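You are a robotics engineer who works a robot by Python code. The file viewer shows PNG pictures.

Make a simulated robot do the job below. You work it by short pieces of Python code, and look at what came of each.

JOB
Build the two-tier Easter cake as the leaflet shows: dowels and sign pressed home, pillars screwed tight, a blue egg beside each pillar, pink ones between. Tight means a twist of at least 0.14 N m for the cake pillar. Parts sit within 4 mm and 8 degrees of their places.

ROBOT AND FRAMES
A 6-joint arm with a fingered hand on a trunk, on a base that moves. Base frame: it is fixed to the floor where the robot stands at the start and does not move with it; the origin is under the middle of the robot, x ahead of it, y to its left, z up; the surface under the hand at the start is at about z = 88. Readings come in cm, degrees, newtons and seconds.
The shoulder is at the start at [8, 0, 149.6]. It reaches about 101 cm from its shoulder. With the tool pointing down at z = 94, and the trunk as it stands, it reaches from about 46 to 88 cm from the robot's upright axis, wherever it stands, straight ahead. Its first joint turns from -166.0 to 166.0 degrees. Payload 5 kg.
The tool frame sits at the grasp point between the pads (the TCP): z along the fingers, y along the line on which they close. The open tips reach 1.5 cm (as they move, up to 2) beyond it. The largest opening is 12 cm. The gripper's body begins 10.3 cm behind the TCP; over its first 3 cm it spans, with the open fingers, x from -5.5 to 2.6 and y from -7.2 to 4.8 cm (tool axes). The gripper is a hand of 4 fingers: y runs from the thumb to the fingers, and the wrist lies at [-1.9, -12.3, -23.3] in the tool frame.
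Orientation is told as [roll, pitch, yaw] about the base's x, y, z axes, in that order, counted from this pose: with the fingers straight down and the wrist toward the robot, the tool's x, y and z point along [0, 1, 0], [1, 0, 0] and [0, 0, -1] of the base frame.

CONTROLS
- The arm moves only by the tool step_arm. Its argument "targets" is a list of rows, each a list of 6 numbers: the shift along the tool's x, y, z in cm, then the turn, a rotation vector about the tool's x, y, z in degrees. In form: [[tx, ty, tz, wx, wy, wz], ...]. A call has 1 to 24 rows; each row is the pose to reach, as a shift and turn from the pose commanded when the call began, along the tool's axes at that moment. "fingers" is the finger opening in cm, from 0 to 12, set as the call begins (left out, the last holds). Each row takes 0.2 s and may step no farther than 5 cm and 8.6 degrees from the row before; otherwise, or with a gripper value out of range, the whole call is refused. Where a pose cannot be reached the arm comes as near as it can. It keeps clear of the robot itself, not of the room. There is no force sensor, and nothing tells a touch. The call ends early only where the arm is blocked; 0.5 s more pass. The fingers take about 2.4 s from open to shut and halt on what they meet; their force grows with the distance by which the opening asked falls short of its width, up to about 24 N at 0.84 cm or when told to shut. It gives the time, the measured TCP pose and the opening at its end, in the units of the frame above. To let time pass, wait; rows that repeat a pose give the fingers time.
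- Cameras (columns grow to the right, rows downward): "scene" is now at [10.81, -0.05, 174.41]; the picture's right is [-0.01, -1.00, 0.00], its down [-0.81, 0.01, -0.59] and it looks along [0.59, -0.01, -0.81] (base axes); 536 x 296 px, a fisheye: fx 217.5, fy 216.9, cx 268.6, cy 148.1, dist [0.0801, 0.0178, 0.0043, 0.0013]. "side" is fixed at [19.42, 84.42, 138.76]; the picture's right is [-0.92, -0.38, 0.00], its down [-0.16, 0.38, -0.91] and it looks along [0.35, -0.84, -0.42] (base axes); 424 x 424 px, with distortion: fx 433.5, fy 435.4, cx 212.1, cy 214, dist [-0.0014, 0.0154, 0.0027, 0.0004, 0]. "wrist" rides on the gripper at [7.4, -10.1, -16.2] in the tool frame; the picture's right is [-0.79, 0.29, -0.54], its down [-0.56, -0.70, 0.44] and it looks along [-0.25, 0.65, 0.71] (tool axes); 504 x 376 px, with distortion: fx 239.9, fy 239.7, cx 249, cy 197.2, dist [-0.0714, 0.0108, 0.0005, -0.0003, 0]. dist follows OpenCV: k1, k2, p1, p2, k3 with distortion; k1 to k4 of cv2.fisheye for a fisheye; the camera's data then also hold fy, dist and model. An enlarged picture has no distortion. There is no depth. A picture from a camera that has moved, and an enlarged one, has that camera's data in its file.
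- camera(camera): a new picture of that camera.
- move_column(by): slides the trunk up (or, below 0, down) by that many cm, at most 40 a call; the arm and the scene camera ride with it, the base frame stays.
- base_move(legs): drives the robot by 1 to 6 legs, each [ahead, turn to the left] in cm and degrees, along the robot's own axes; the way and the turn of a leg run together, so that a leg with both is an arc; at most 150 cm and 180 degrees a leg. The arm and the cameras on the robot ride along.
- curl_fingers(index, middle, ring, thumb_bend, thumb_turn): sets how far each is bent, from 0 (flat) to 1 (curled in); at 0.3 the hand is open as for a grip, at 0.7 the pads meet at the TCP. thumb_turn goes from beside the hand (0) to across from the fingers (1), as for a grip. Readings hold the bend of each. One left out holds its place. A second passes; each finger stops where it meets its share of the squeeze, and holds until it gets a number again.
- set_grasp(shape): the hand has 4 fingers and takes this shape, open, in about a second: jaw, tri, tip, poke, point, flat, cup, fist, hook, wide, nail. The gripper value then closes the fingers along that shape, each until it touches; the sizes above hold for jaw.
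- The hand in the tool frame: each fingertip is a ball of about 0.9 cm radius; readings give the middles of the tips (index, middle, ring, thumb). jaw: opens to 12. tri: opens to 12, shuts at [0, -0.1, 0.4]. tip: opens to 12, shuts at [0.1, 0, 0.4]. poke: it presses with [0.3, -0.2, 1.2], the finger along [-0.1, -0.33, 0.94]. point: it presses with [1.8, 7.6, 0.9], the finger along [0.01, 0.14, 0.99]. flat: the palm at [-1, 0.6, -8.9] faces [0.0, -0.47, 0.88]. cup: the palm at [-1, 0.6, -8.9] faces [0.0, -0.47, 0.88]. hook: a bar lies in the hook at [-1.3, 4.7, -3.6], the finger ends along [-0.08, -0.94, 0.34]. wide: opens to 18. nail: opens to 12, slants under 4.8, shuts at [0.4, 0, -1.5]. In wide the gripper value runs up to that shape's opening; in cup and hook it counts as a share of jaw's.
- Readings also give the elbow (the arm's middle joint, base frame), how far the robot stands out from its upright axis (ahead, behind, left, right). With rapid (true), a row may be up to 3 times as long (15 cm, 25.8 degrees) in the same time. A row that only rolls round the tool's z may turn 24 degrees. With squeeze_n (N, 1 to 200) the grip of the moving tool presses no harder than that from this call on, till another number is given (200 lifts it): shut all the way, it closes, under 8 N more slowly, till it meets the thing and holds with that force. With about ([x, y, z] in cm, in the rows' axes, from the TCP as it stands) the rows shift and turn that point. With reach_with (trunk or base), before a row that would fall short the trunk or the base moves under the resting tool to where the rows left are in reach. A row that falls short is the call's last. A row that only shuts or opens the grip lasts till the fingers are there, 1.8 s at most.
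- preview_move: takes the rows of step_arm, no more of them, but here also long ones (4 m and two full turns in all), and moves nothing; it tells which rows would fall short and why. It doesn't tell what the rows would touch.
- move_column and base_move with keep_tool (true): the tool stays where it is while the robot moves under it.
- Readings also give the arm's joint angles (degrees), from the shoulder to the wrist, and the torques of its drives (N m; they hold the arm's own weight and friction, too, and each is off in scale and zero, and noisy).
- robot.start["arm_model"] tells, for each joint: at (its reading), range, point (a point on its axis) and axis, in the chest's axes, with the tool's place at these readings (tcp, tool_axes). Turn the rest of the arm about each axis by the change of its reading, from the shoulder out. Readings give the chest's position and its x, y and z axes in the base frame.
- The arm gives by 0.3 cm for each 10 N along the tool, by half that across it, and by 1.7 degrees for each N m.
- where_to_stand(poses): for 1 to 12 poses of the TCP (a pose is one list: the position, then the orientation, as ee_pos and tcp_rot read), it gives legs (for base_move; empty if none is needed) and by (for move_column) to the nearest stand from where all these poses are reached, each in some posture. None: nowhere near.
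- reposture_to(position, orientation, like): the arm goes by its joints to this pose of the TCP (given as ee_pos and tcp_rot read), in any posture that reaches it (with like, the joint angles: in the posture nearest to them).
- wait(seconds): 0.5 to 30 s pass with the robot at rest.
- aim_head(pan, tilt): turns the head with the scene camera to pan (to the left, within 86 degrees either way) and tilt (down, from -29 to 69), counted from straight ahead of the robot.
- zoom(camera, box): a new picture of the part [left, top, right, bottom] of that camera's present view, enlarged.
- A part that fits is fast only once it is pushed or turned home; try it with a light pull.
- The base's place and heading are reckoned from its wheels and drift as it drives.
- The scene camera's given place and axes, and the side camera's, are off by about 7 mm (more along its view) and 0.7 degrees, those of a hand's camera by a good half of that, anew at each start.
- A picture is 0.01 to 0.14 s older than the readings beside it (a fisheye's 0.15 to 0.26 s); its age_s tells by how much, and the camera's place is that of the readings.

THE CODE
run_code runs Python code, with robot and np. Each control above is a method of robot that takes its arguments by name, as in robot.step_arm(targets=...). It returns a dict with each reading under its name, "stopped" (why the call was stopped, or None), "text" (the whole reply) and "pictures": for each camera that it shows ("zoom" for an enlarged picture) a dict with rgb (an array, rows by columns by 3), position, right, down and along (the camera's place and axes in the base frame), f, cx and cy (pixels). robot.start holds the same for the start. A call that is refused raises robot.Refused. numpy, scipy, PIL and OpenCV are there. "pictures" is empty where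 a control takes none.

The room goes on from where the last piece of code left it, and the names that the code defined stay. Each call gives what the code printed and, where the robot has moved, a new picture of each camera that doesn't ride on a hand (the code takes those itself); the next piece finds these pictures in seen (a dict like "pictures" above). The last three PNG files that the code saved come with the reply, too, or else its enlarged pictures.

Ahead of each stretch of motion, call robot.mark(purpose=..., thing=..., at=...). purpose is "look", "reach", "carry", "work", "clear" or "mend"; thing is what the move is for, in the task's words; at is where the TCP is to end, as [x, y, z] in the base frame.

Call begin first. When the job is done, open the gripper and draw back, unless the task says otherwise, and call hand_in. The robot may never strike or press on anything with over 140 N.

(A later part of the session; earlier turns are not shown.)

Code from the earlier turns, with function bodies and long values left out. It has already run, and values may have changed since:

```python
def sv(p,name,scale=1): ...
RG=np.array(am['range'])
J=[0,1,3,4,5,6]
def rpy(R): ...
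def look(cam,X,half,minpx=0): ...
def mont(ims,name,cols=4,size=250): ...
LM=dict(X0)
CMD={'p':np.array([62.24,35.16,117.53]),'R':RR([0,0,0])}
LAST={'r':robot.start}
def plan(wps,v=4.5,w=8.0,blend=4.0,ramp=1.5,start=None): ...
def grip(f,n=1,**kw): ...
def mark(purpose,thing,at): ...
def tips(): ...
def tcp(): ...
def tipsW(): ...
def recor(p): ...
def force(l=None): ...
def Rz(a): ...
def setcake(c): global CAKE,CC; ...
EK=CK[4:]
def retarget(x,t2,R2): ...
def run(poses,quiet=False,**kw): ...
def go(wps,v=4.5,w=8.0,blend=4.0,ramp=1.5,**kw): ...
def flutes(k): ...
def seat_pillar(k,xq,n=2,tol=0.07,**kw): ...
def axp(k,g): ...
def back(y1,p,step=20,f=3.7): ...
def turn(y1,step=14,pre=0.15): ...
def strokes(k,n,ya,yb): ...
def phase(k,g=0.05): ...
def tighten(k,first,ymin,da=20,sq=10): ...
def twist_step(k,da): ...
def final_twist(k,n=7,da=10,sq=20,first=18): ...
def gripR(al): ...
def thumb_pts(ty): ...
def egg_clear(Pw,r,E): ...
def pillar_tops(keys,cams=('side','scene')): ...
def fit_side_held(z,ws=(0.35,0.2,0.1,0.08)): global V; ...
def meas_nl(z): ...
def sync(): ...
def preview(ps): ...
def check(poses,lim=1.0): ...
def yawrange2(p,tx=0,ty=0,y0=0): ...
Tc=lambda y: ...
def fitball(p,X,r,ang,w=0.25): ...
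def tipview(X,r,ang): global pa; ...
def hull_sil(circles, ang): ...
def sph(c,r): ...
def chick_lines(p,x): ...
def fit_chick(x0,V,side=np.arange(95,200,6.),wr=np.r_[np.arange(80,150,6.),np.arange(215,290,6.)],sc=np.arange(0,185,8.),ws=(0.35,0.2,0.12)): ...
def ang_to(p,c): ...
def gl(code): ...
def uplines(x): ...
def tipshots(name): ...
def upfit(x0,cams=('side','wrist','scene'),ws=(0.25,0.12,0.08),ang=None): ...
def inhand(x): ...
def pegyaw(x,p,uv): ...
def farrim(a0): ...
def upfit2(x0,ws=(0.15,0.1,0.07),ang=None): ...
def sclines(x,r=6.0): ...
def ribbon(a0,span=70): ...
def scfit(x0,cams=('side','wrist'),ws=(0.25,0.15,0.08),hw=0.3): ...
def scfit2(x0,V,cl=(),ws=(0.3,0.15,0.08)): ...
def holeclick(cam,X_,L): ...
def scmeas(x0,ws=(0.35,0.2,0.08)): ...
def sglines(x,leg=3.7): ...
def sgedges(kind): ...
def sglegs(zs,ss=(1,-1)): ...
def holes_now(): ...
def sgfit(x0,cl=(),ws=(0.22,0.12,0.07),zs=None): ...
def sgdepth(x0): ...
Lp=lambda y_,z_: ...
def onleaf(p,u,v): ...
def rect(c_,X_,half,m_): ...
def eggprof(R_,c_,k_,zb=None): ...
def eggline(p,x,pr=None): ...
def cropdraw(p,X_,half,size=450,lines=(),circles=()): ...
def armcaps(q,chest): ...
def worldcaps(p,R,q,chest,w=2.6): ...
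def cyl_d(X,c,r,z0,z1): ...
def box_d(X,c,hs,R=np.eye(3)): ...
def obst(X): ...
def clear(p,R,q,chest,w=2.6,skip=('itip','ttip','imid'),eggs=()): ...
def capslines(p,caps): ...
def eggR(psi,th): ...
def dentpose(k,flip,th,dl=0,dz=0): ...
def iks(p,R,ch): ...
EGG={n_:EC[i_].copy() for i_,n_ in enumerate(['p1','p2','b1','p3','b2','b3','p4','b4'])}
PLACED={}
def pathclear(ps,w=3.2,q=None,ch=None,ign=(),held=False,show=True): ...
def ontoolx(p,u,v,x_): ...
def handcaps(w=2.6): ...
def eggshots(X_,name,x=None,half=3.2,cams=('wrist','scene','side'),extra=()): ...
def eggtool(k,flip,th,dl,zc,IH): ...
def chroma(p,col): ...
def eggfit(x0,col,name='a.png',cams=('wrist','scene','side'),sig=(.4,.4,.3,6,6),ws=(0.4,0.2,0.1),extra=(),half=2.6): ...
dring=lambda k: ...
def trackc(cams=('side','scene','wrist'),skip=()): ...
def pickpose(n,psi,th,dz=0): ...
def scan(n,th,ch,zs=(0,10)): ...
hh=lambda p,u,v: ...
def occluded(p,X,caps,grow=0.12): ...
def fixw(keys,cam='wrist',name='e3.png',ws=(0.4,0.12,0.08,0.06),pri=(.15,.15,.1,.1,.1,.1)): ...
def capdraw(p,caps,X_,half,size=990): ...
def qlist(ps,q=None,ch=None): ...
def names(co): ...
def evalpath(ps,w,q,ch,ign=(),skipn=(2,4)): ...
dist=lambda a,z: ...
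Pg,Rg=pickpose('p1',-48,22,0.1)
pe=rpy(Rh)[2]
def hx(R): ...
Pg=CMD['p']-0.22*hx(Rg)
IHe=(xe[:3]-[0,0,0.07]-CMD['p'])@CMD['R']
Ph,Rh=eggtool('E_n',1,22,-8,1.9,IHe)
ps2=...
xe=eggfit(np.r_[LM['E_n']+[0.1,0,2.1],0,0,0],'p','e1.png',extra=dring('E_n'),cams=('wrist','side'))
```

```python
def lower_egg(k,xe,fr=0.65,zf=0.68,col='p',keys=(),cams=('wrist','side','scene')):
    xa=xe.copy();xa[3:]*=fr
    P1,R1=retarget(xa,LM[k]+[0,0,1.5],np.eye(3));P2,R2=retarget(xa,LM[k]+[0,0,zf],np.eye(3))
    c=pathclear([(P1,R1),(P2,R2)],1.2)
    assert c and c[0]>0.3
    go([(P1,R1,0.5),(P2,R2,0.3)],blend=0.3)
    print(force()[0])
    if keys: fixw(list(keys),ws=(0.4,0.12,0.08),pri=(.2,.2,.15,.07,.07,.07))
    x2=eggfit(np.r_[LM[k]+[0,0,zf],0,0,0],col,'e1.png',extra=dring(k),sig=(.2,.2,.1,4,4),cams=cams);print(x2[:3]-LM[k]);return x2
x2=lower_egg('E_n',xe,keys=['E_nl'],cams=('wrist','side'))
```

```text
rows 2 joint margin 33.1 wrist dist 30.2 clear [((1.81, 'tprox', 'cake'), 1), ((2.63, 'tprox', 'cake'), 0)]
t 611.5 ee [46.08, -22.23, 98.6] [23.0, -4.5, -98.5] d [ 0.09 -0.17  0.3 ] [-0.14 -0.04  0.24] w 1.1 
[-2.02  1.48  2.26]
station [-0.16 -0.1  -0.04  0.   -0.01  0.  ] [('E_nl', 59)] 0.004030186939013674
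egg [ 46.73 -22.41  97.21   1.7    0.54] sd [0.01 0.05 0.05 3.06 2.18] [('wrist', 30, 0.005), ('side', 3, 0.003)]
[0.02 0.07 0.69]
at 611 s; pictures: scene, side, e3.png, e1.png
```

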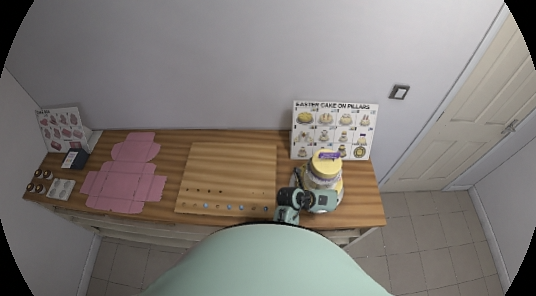

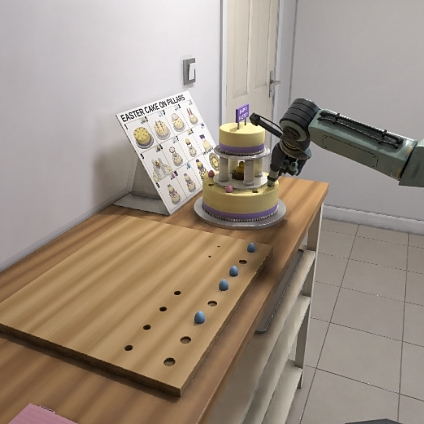

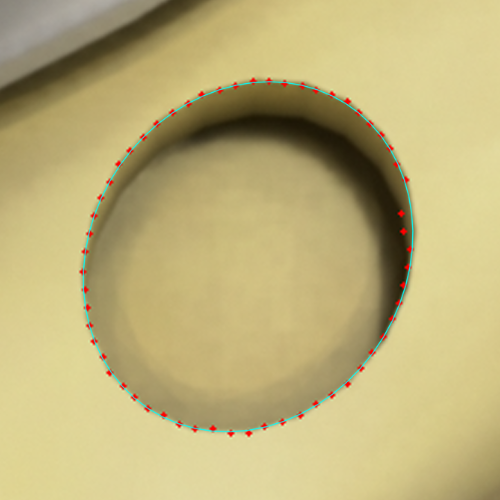

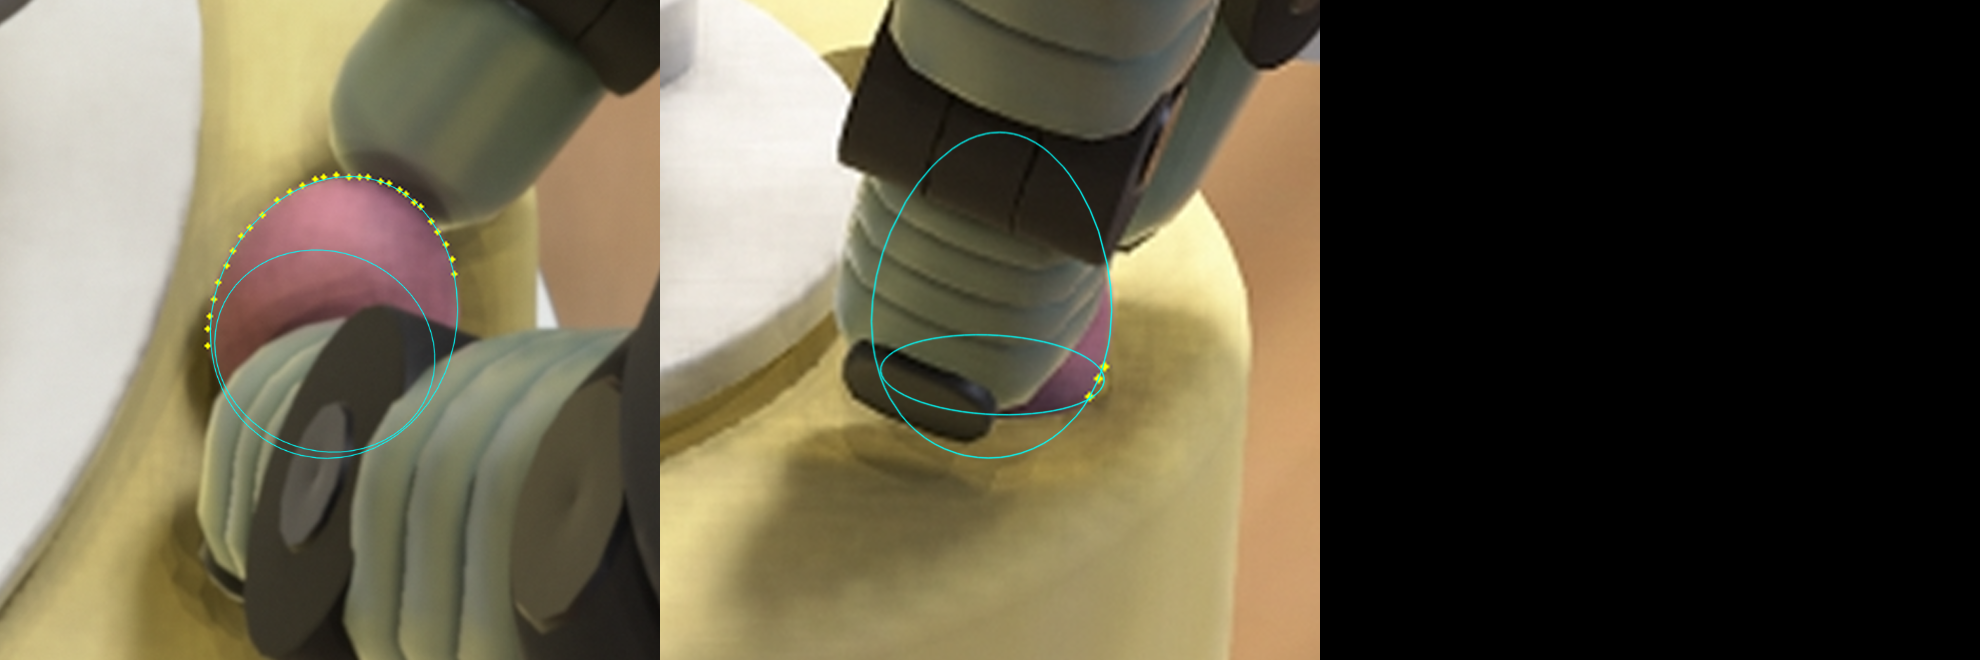

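```python
mark('clear','pink egg',CMD['p'])
grip(2.8)
fixw(['E_nl'],ws=(0.4,0.12,0.08),pri=(.2,.2,.15,.07,.07,.07))
x2=eggfit(np.r_[LM['E_n']+[0,0,0.56],0,0,0],'p','e1.png',extra=dring('E_n'),sig=(.1,.1,.05,8,8),cams=('wrist','side'));print(x2[:3]-LM['E_n'])
PLACED['E_n']=LM['E_n']+[0,0,0.56]
chn=np.array(LAST['r']['chest position']);eggs_=list(PLACED.values())
for k in ('E_nl','E_nr','E_fr','E_fl'):
  for flip,ths in ((1,(20,26,32)),(-1,(40,45))):
    for th in ths:
        o=[]
        for dl in (-15,-8,0,8,15):
            p,R=dentpose(k,flip,th,dl,0.25);q=iks(p,R,chn)
            if q is None: continue
            mm=np.minimum(q-RG[:,0],RG[:,1]-q)[J].min();dd=np.linalg.norm((p+R@[-1.9,-12.3,-23.3])[:2]-[8,0])
            c=min(clear(p+[0,0,dz],R,q,chn,2.8,eggs=eggs_) for dz in (0,1.3))
            o.append(f'{dl}: m{mm:.0f} d{dd:.0f} c{c[0]}{c[1]}/{c[2]}')
        print(k,flip,th,' | '.join(o))
```

```text
t 613.0 ee [46.1, -22.22, 98.59] [23.0, -4.5, -98.5] d [ 0.11 -0.16  0.29] [-0.14 -0.04  0.24] w 2.65 
station [-0.16 -0.1  -0.04  0.   -0.01  0.  ] [('E_nl', 59)] 0.004596935719582027
egg [ 46.69 -22.5   97.08   5.15   1.14] sd [0.01 0.03 0.04 2.25 1.42] [('wrist', 39, 0.005), ('side', 6, 0.004)]
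[-0.02 -0.01  0.55]
E_nl 1 20 0: m2 d43 c1.97iprox/uplate | 8: m7 d41 c1.47iprox/uplate | 15: m11 d39 c1.01iprox/uplate
E_nl 1 26 -8: m0 d44 c2.02tprox/cake | 0: m5 d42 c2.02tprox/cake | 8: m10 d39 c1.98iprox/uplate | 15: m15 d37 c1.55iprox/uplate
E_nl 1 32 -8: m3 d43 c1.9tprox/cake | 0: m8 d40 c1.9tprox/cake | 8: m14 d38 c1.9tprox/cake | 15: m19 d35 c1.88imid/egg
E_nl -1 40 -15: m31 d26 c-0.05rprox/uplate | -8: m31 d26 c0.29rprox/uplate | 0: m32 d27 c0.6rdist/uplate | 8: m34 d29 c0.74rdist/uplate | 15: m36 d30 c0.66rdist/uplate
E_nl -1 45 -15: m31 d25 c0.42rprox/uplate | -8: m31 d25 c0.76rprox/uplate | 0: m32 d26 c1.09rdist/uplate | 8: m34 d27 c1.23rdist/uplate | 15: m36 d29 c1.17rdist/uplate
E_nr 1 20 -15: m39 d35 c1.53tmeta/uplate | -8: m40 d36 c1.98tprox/uplate | 0: m42 d37 c1.86iprox/uplate | 8: m44 d39 c1.37iprox/uplate | 15: m41 d40 c0.9iprox/uplate
E_nr 1 26 -15: m39 d34 c1.96tprox/lplate | -8: m41 d36 c2.02tprox/cake | 0: m43 d37 c2.02tprox/cake | 8: m44 d39 c1.88iprox/uplate | 15: m40 d41 c1.46iprox/uplate
E_nr 1 32 -15: m41 d34 c1.89tprox/cake | -8: m43 d35 c1.89tprox/cake | 0: m46 d37 c1.89tprox/cake | 8: m44 d40 c1.9tprox/cake | 15: m40 d42 c1.9imid/egg
E_nr -1 40 
E_nr -1 45 8: m0 d64 c1.15rdist/uplate
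E_fr 1 20 -15: m29 d65 c1.42tmeta/uplate
E_fr 1 26 
E_fr 1 32 
E_fr -1 40 
E_fr -1 45 
E_fl 1 20 
E_fl 1 26 
E_fl 1 32 
E_fl -1 40 -15: m19 d60 c-0.16rprox/uplate | -8: m22 d58 c0.19rprox/uplate | 0: m26 d55 c0.51rdist/uplate | 8: m30 d53 c0.66rdist/uplate | 15: m35 d50 c0.59rdist/uplate
E_fl -1 45 -15: m19 d61 c0.31rprox/uplate | -8: m21 d59 c0.65rprox/uplate | 0: m25 d56 c1.0rdist/uplate | 8: m29 d54 c1.14rdist/uplate | 15: m34 d51 c1.1rdist/uplate
at 613 s; pictures: scene, side, e3.png, e1.png
```

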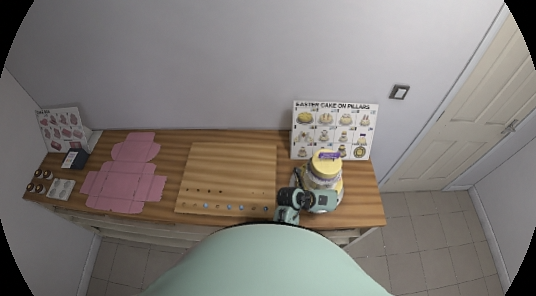

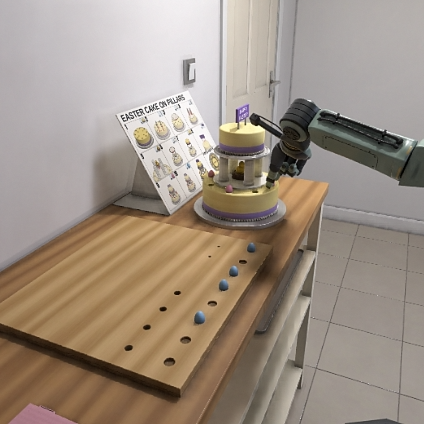

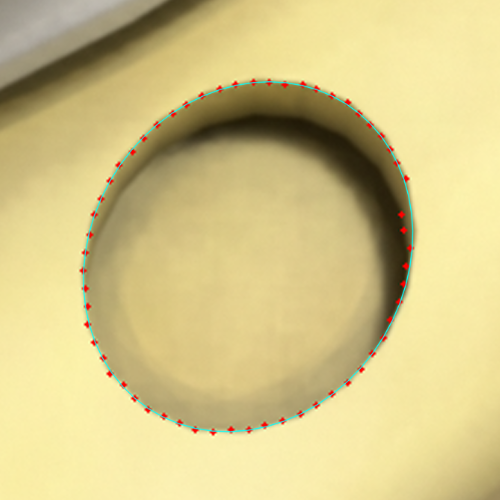

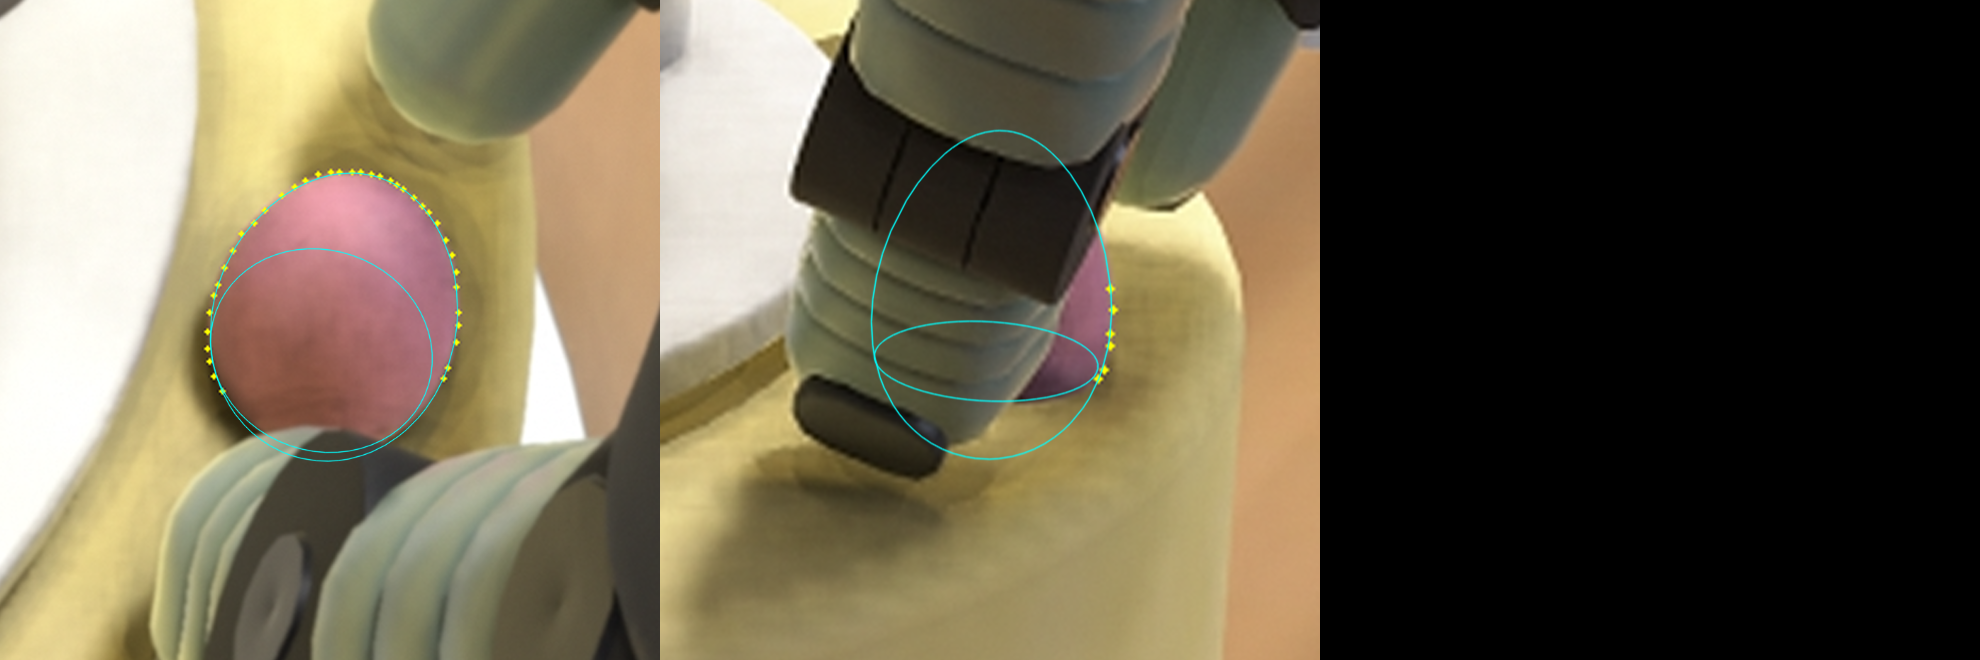

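```python
for n in ('b1','b2','b3','b4'):
    for th in (20,30,-42): scan(n,th,chn)
eggshots(PLACED['E_l'],'e0.png',cams=('side',))
```

```text
b1 20 156 -60:10/41 -45:20/37 -30:30/34 -15:30/32 0:29/31 15:30/32 30:33/34 45:34/38 60:26/42 75:18/46
b1 30 156 -75:6/42 -60:17/38 -45:29/33 -30:31/30 -15:29/29 0:29/29 15:32/31 30:37/35 45:32/39 60:23/44 75:15/49
b1 -42 156 0:10/50 15:19/45 30:30/40 45:38/35 60:33/31 75:29/28
b2 20 156 -75:5/36 -60:15/32 -45:26/29 -30:23/26 -15:21/25 0:22/26 15:25/28 30:29/31 45:25/35 60:16/39 75:8/43
b2 30 156 -75:11/33 -60:24/29 -45:24/25 -30:22/23 -15:22/23 0:24/25 15:28/28 30:31/33 45:21/38 60:13/42 75:5/47
b2 -42 156 -15:4/45 0:13/41 15:24/36 30:32/31 45:27/26 60:23/23 75:22/22
b3 20 156 -75:9/32 -60:20/28 -45:22/25 -30:19/23 -15:19/23 0:21/24 15:24/27 30:29/31 45:20/35 60:11/39 75:4/43
b3 30 156 -90:4/34 -75:16/29 -60:24/25 -45:21/22 -30:20/20 -15:21/21 0:24/24 15:29/29 30:25/33 45:16/38 60:7/43
b3 -42 156 -15:7/41 0:17/36 15:28/31 30:27/27 45:23/22 60:20/20 75:20/20
b4 20 156 -90:8/30 -75:20/26 -60:19/23 -45:17/21 -30:17/21 -15:19/22 0:22/26 15:27/29 30:18/33 45:10/38
b4 30 156 -90:16/27 -75:22/22 -60:19/19 -45:18/18 -30:19/19 -15:22/23 0:27/27 15:23/32 30:14/36 45:5/41
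b4 -42 156 -30:6/39 -15:16/34 0:28/29 15:24/24 30:20/20 45:18/18 60:18/18 75:21/20
at 613 s; pictures: e0.png
```

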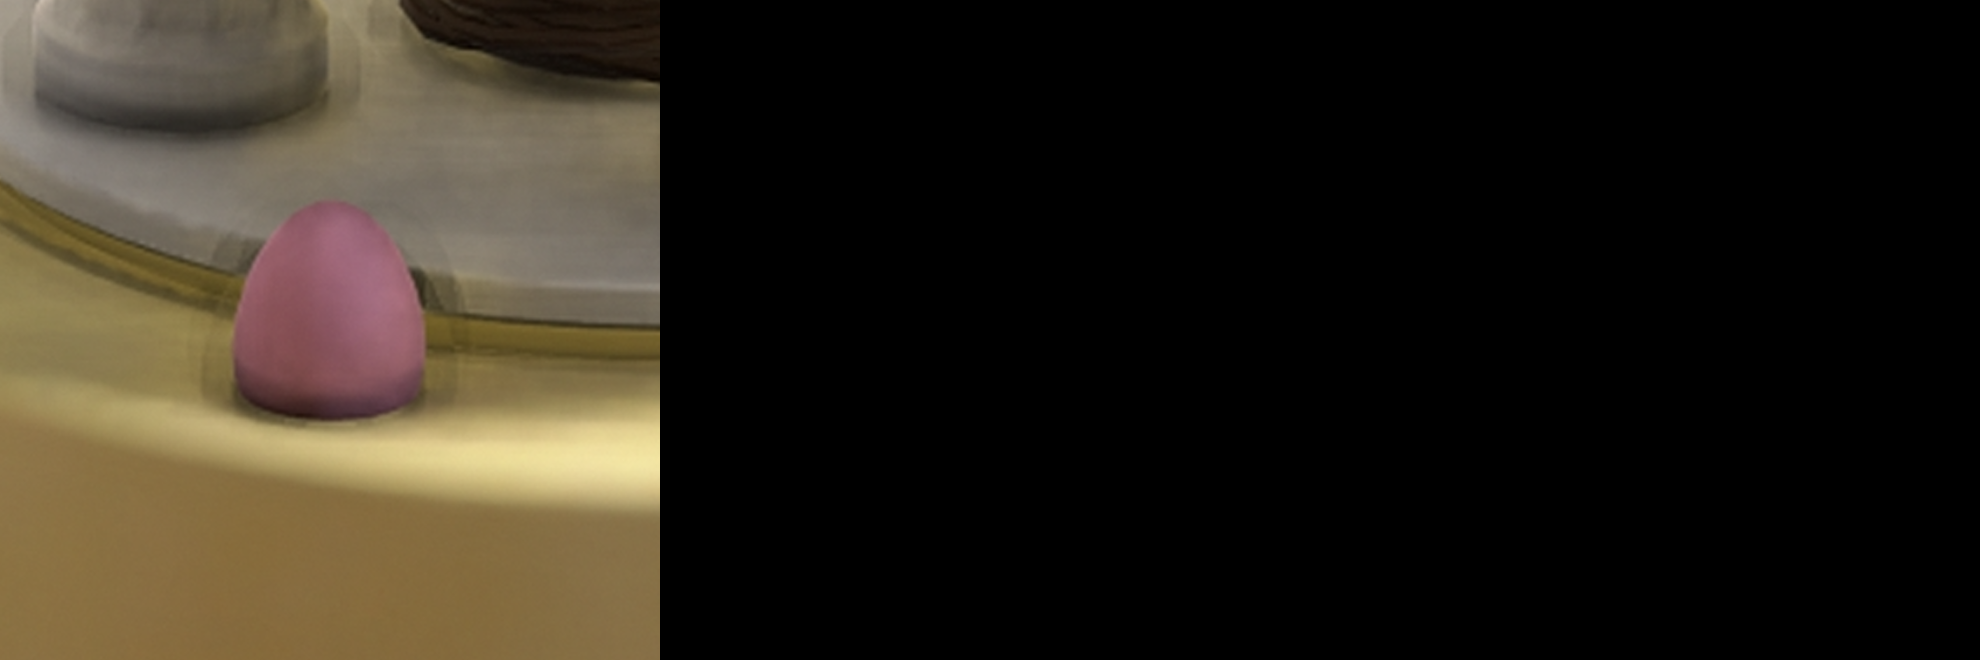

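```python
Pa,Ra=CMD['p'].copy(),CMD['R'].copy();IHp=np.array([-0.3,-0.1,1.3])
Pg,Rg=pickpose('b1',-60,30,0.12)
Ph,Rh=eggtool('E_nl',1,30,10,1.9,IHp);pe=rpy(Rh)[2]
ps1=plan([(Pa+[-1.0,0.3,2.7],Ra,1.2),([45.5,-12,102],eggR(-97,24)),([49,5,100.5],eggR(-85,27)),(Pg+[0,0,5],Rg),(Pg+[0,0,0.05],Rg,1.2)],v=4.5,blend=5)
ps2=plan([(Pg+[0,0,3.5],Rg,1.0),([48,3,100],eggR(-100,30)),(Ph+[-2.5,4.0,1.8],Rh,2.5),(Ph,Rh,1.2)],v=4,blend=6,start=(Pg,Rg))
c,q=pathclear(ps1,3.0,ign=('E_n','b1'));print(evalpath(ps1,3.0,np.array(LAST['r']['joint angles']),chn,('b1',),(3,5)))
pathclear(ps2,1.2,q=q,ign=('b1',));check(ps1);preview(ps1+ps2)
assert c>1.0
mark('reach','blue egg',Pg)
run(ps1,fingers=3.2)
print(force()[0],tipsW())
xe=eggfit(np.r_[EGG['b1'],0,0,0],'b','e1.png',sig=(.4,.4,.02,.5,.5),cams=('wrist','side'));print((xe[:3]-tcp()[0])@tcp()[1],tips())
trackc(cams=('side','scene'))
x2=eggfit(np.r_[LM['E_n']+[0,0,0.56],0,0,0],'p','e2.png',extra=dring('E_n'),sig=(.1,.1,.05,8,8),cams=('scene','side'));print(x2[:3]-LM['E_n'])
```

```text
rows 18 joint margin 17.7 wrist dist 28.1 clear [((1.91, 'ttip', 'tray'), 15), ((2.03, 'ttip', 'table'), 17), ((2.11, 'tprox', 'cake'), 0)]
(18, np.float64(17.7), np.float64(28.1), (3.06, 'imid', 'uplate'))
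rows 21 joint margin 6.3 wrist dist 33.7 clear [((1.58, 'ttip', 'tray'), 1), ((2.16, 'ttip', 'cake'), 18), ((2.24, 'iprox', 'uplate'), 20)]
t 617.1 ee [44.82, 28.18, 91.65] [29.9, -0.2, -59.9] d [-0.08 -0.18  0.08] [-0.22 -0.01  0.1 ] w 3.03 
[-0.79 -0.31  0.07] [[46.41 26.17 91.34]
 [41.23 26.7  95.89]
 [39.14 25.77 95.69]
 [43.73 30.53 91.34]]
egg [45.05 28.46 90.21 -0.2   0.17] sd [0.01 0.01 0.02 0.6  0.57] [('wrist', 35, 0.002), ('side', 20, 0.01)]
[-0.42 -0.13  1.42] [[ 0.16  2.53  0.46]
 [-1.22 -0.5  -5.6 ]
 [-3.29 -0.75 -6.55]
 [ 0.05 -2.58  0.38]]
cake [ 55.51 -22.59   0.64] change [-0.01 -0.01 -0.08] n {'side': 3, 'scene': 3} maxres 0.028
egg [ 46.7  -22.51  97.11   0.66  -0.77] sd [0.01 0.01 0.02 1.55 0.94] [('scene', 60, 0.009), ('side', 37, 0.004)]
[-0.   -0.03  0.59]
at 617 s; pictures: scene, side, e1.png, e2.png
```

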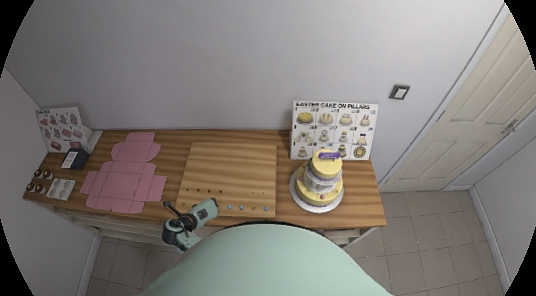

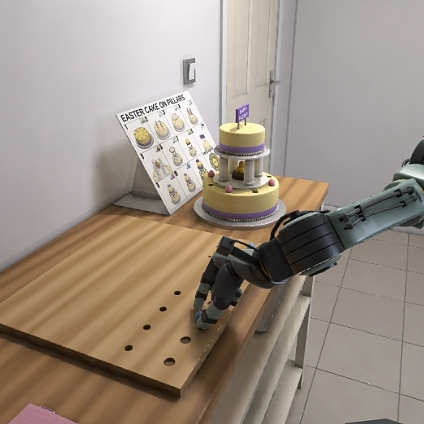

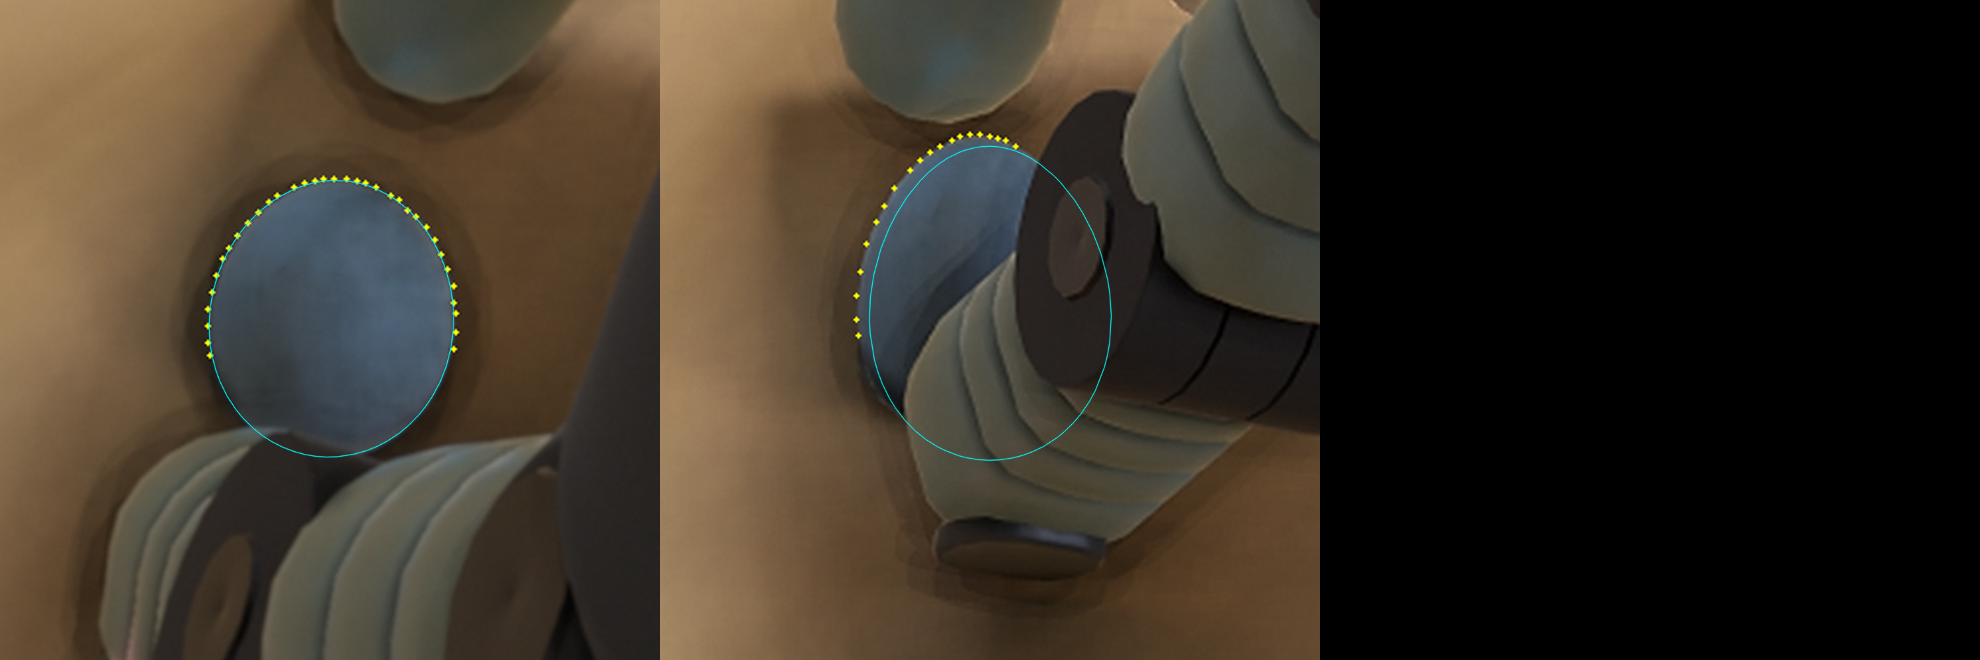

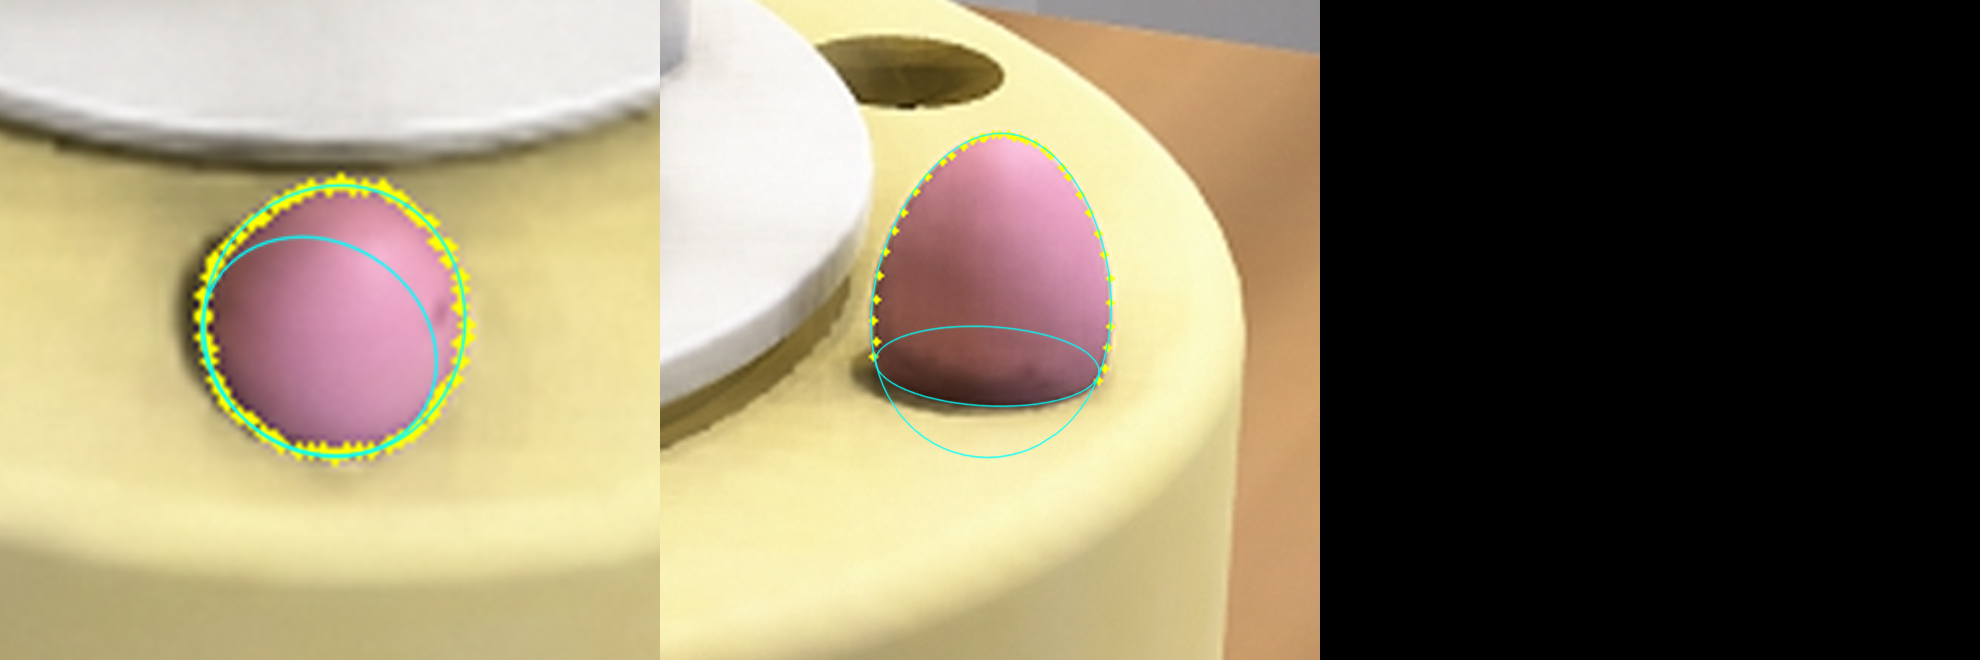

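```python
Pg=CMD['p']+0.06*hx(Rg)-0.06*Rg[:,1]+[0,0,-0.33]
run([(Pg,Rg)]*5,fingers=0.65,squeeze_n=3)
print(force()[0],tipsW(),tips())
xe=eggfit(np.r_[EGG['b1'],0,0,0],'b','e1.png',sig=(.4,.4,.02,3,3),cams=('wrist','side'));print((xe[:3]-tcp()[0])@tcp()[1])
```

```text
t 618.5 ee [44.93, 28.4, 91.36] [30.1, 0.0, -59.8] d [ 0.01 -0.04  0.12] [ 0.05 -0.09  0.2 ] w 0.96 
[0.79 0.6  1.42] [[45.99 27.42 91.01]
 [41.22 26.69 96.01]
 [39.   25.93 95.86]
 [44.34 29.99 91.09]] [[ 0.19  1.38  0.51]
 [-1.19 -0.39 -6.06]
 [-3.25 -0.85 -7.09]
 [ 0.12 -1.67  0.38]]
egg [45.14 28.41 90.22 -1.76  1.12] sd [0.03 0.03 0.03 3.96 3.2 ] [('wrist', 24, 0.019), ('side', 8, 0.004)]
[-0.41  0.09  1.07]
at 618 s; pictures: scene, side, e1.png
```

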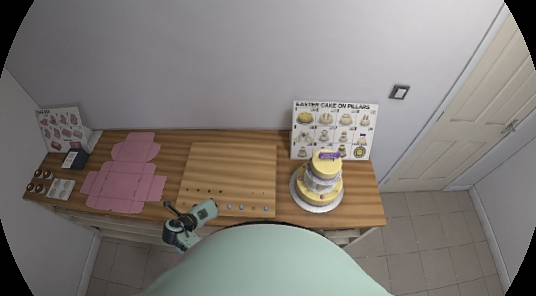

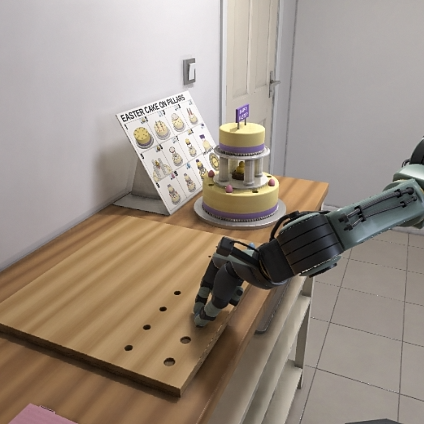

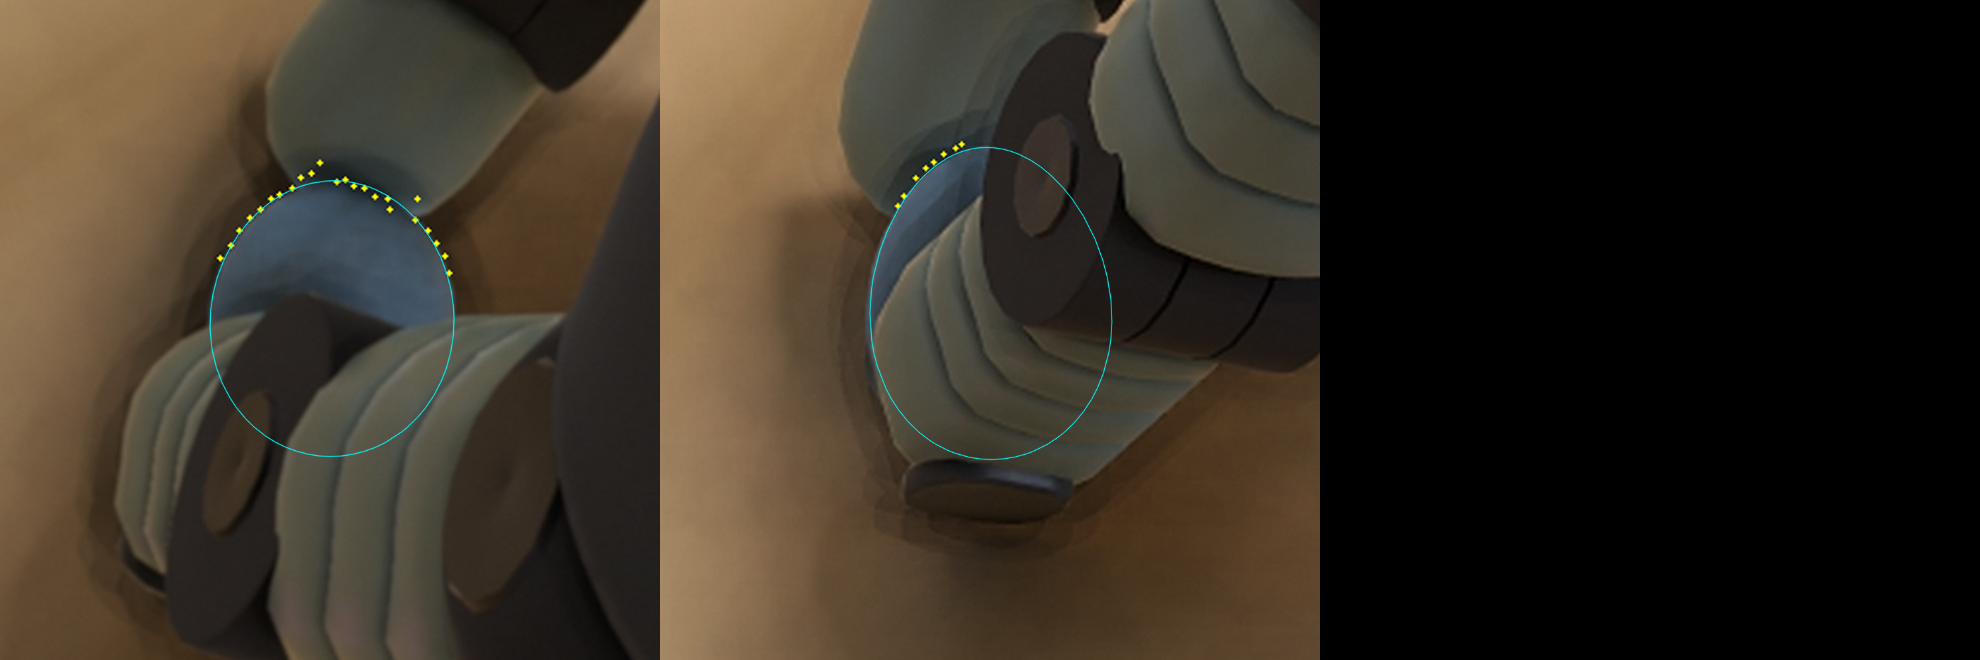

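```python
IHe=(xe[:3]-CMD['p'])@CMD['R']; e0=EGG.pop('b1')
Ph,Rh=eggtool('E_nl',1,30,12,1.9,IHe)
mark('carry','blue egg',Ph)
go([(Pg+[0,0,2.0],Rg,0.8)])
xe=eggfit(np.r_[CMD['p']+CMD['R']@IHe,0,0,0],'b','e1.png',sig=(.3,.3,.2,6,6),cams=('wrist','side'));print(IHe,(xe[:3]-CMD['p'])@CMD['R'],tips())
ps2=plan([(Pg+[0,-0.5,4.5],Rg,2.5),([47,3,100],eggR(-94,30)),(Ph+[-2.5,4.0,1.8],Rz(3)@Rh,2.5),(Ph,Rh,1.2)],v=4,blend=6)
pathclear(ps2,1.2);check(ps2);print('ok')
```

```text
t 619.7 ee [45.14, 28.35, 93.21] [29.8, -0.1, -59.9] d [ 0.22 -0.09 -0.03] [-0.19  0.12  0.1 ] w 0.93 
egg [45.03 28.53 92.18 -1.11  2.16] sd [0.09 0.09 0.2  4.84 5.22] [('wrist', 18, 0.006), ('side', 0, None)]
[-0.36  0.13  0.96] [-0.4  -0.03  0.98] [[ 0.19  1.38  0.51]
 [-1.12 -0.41 -6.31]
 [-3.26 -0.68 -7.26]
 [ 0.03 -1.64  0.38]]
rows 19 joint margin 10.2 wrist dist 31.3 clear [((1.9, 'ttip', 'cake'), 16), ((2.01, 'iprox', 'uplate'), 18), ((2.18, 'iprox', 'uplate'), 17)]
ok
at 620 s; pictures: scene, side, e1.png
```

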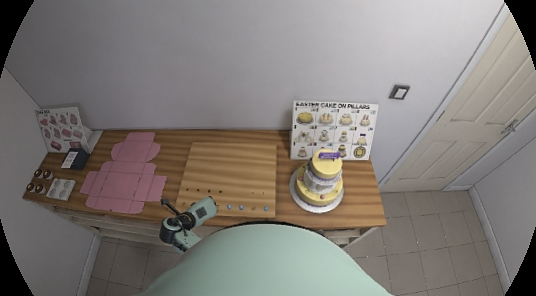

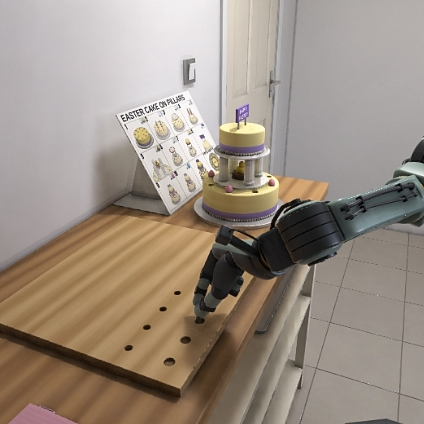

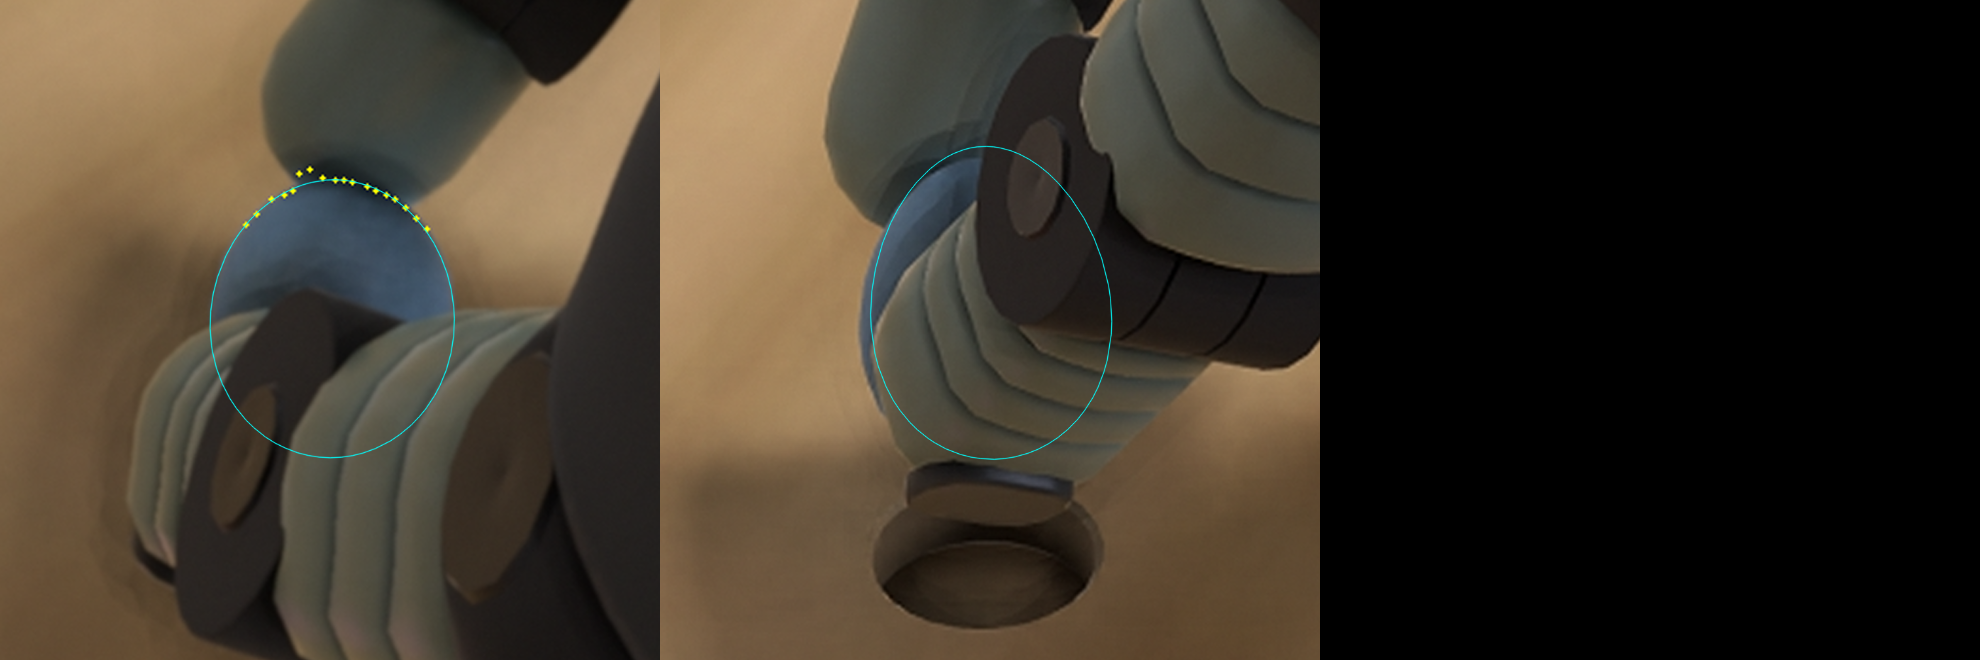

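```python
run(ps2)
print(force()[0])
pw=recor(look('wrist',LM['E_nl']+[0,0,1],10,12))
sv(cropdraw(pw,LM['E_nl']+[0,0,1],12,900,sum([dring(k) for k in EK],[])),'e2.png') if False else mont([cropdraw(pw,LM['E_nl']+[0,0,1],12,900,sum([dring(k) for k in EK],[]))],'e2.png',1,900)
xe=eggfit(np.r_[LM['E_nl']+[0,0,1.9],0,0,0],'b','e1.png',extra=dring('E_nl'));print(xe[:3]-LM['E_nl'])
```

```text
t 623.8 ee [49.54, -16.1, 99.51] [30.1, -0.1, -123.3] d [ 0.25 -0.01  0.08] [-0.14 -0.03  0.35] w 0.88 
[-0.14 -0.17 -1.58]
egg [ 49.52 -15.87  98.4   16.79   1.13] sd [0.03 0.08 0.04 6.48 3.17] [('wrist', 13, 0.004), ('scene', 0, None), ('side', 25, 0.008)]
[0.16 0.43 1.88]
at 624 s; pictures: scene, side, e2.png, e1.png
```

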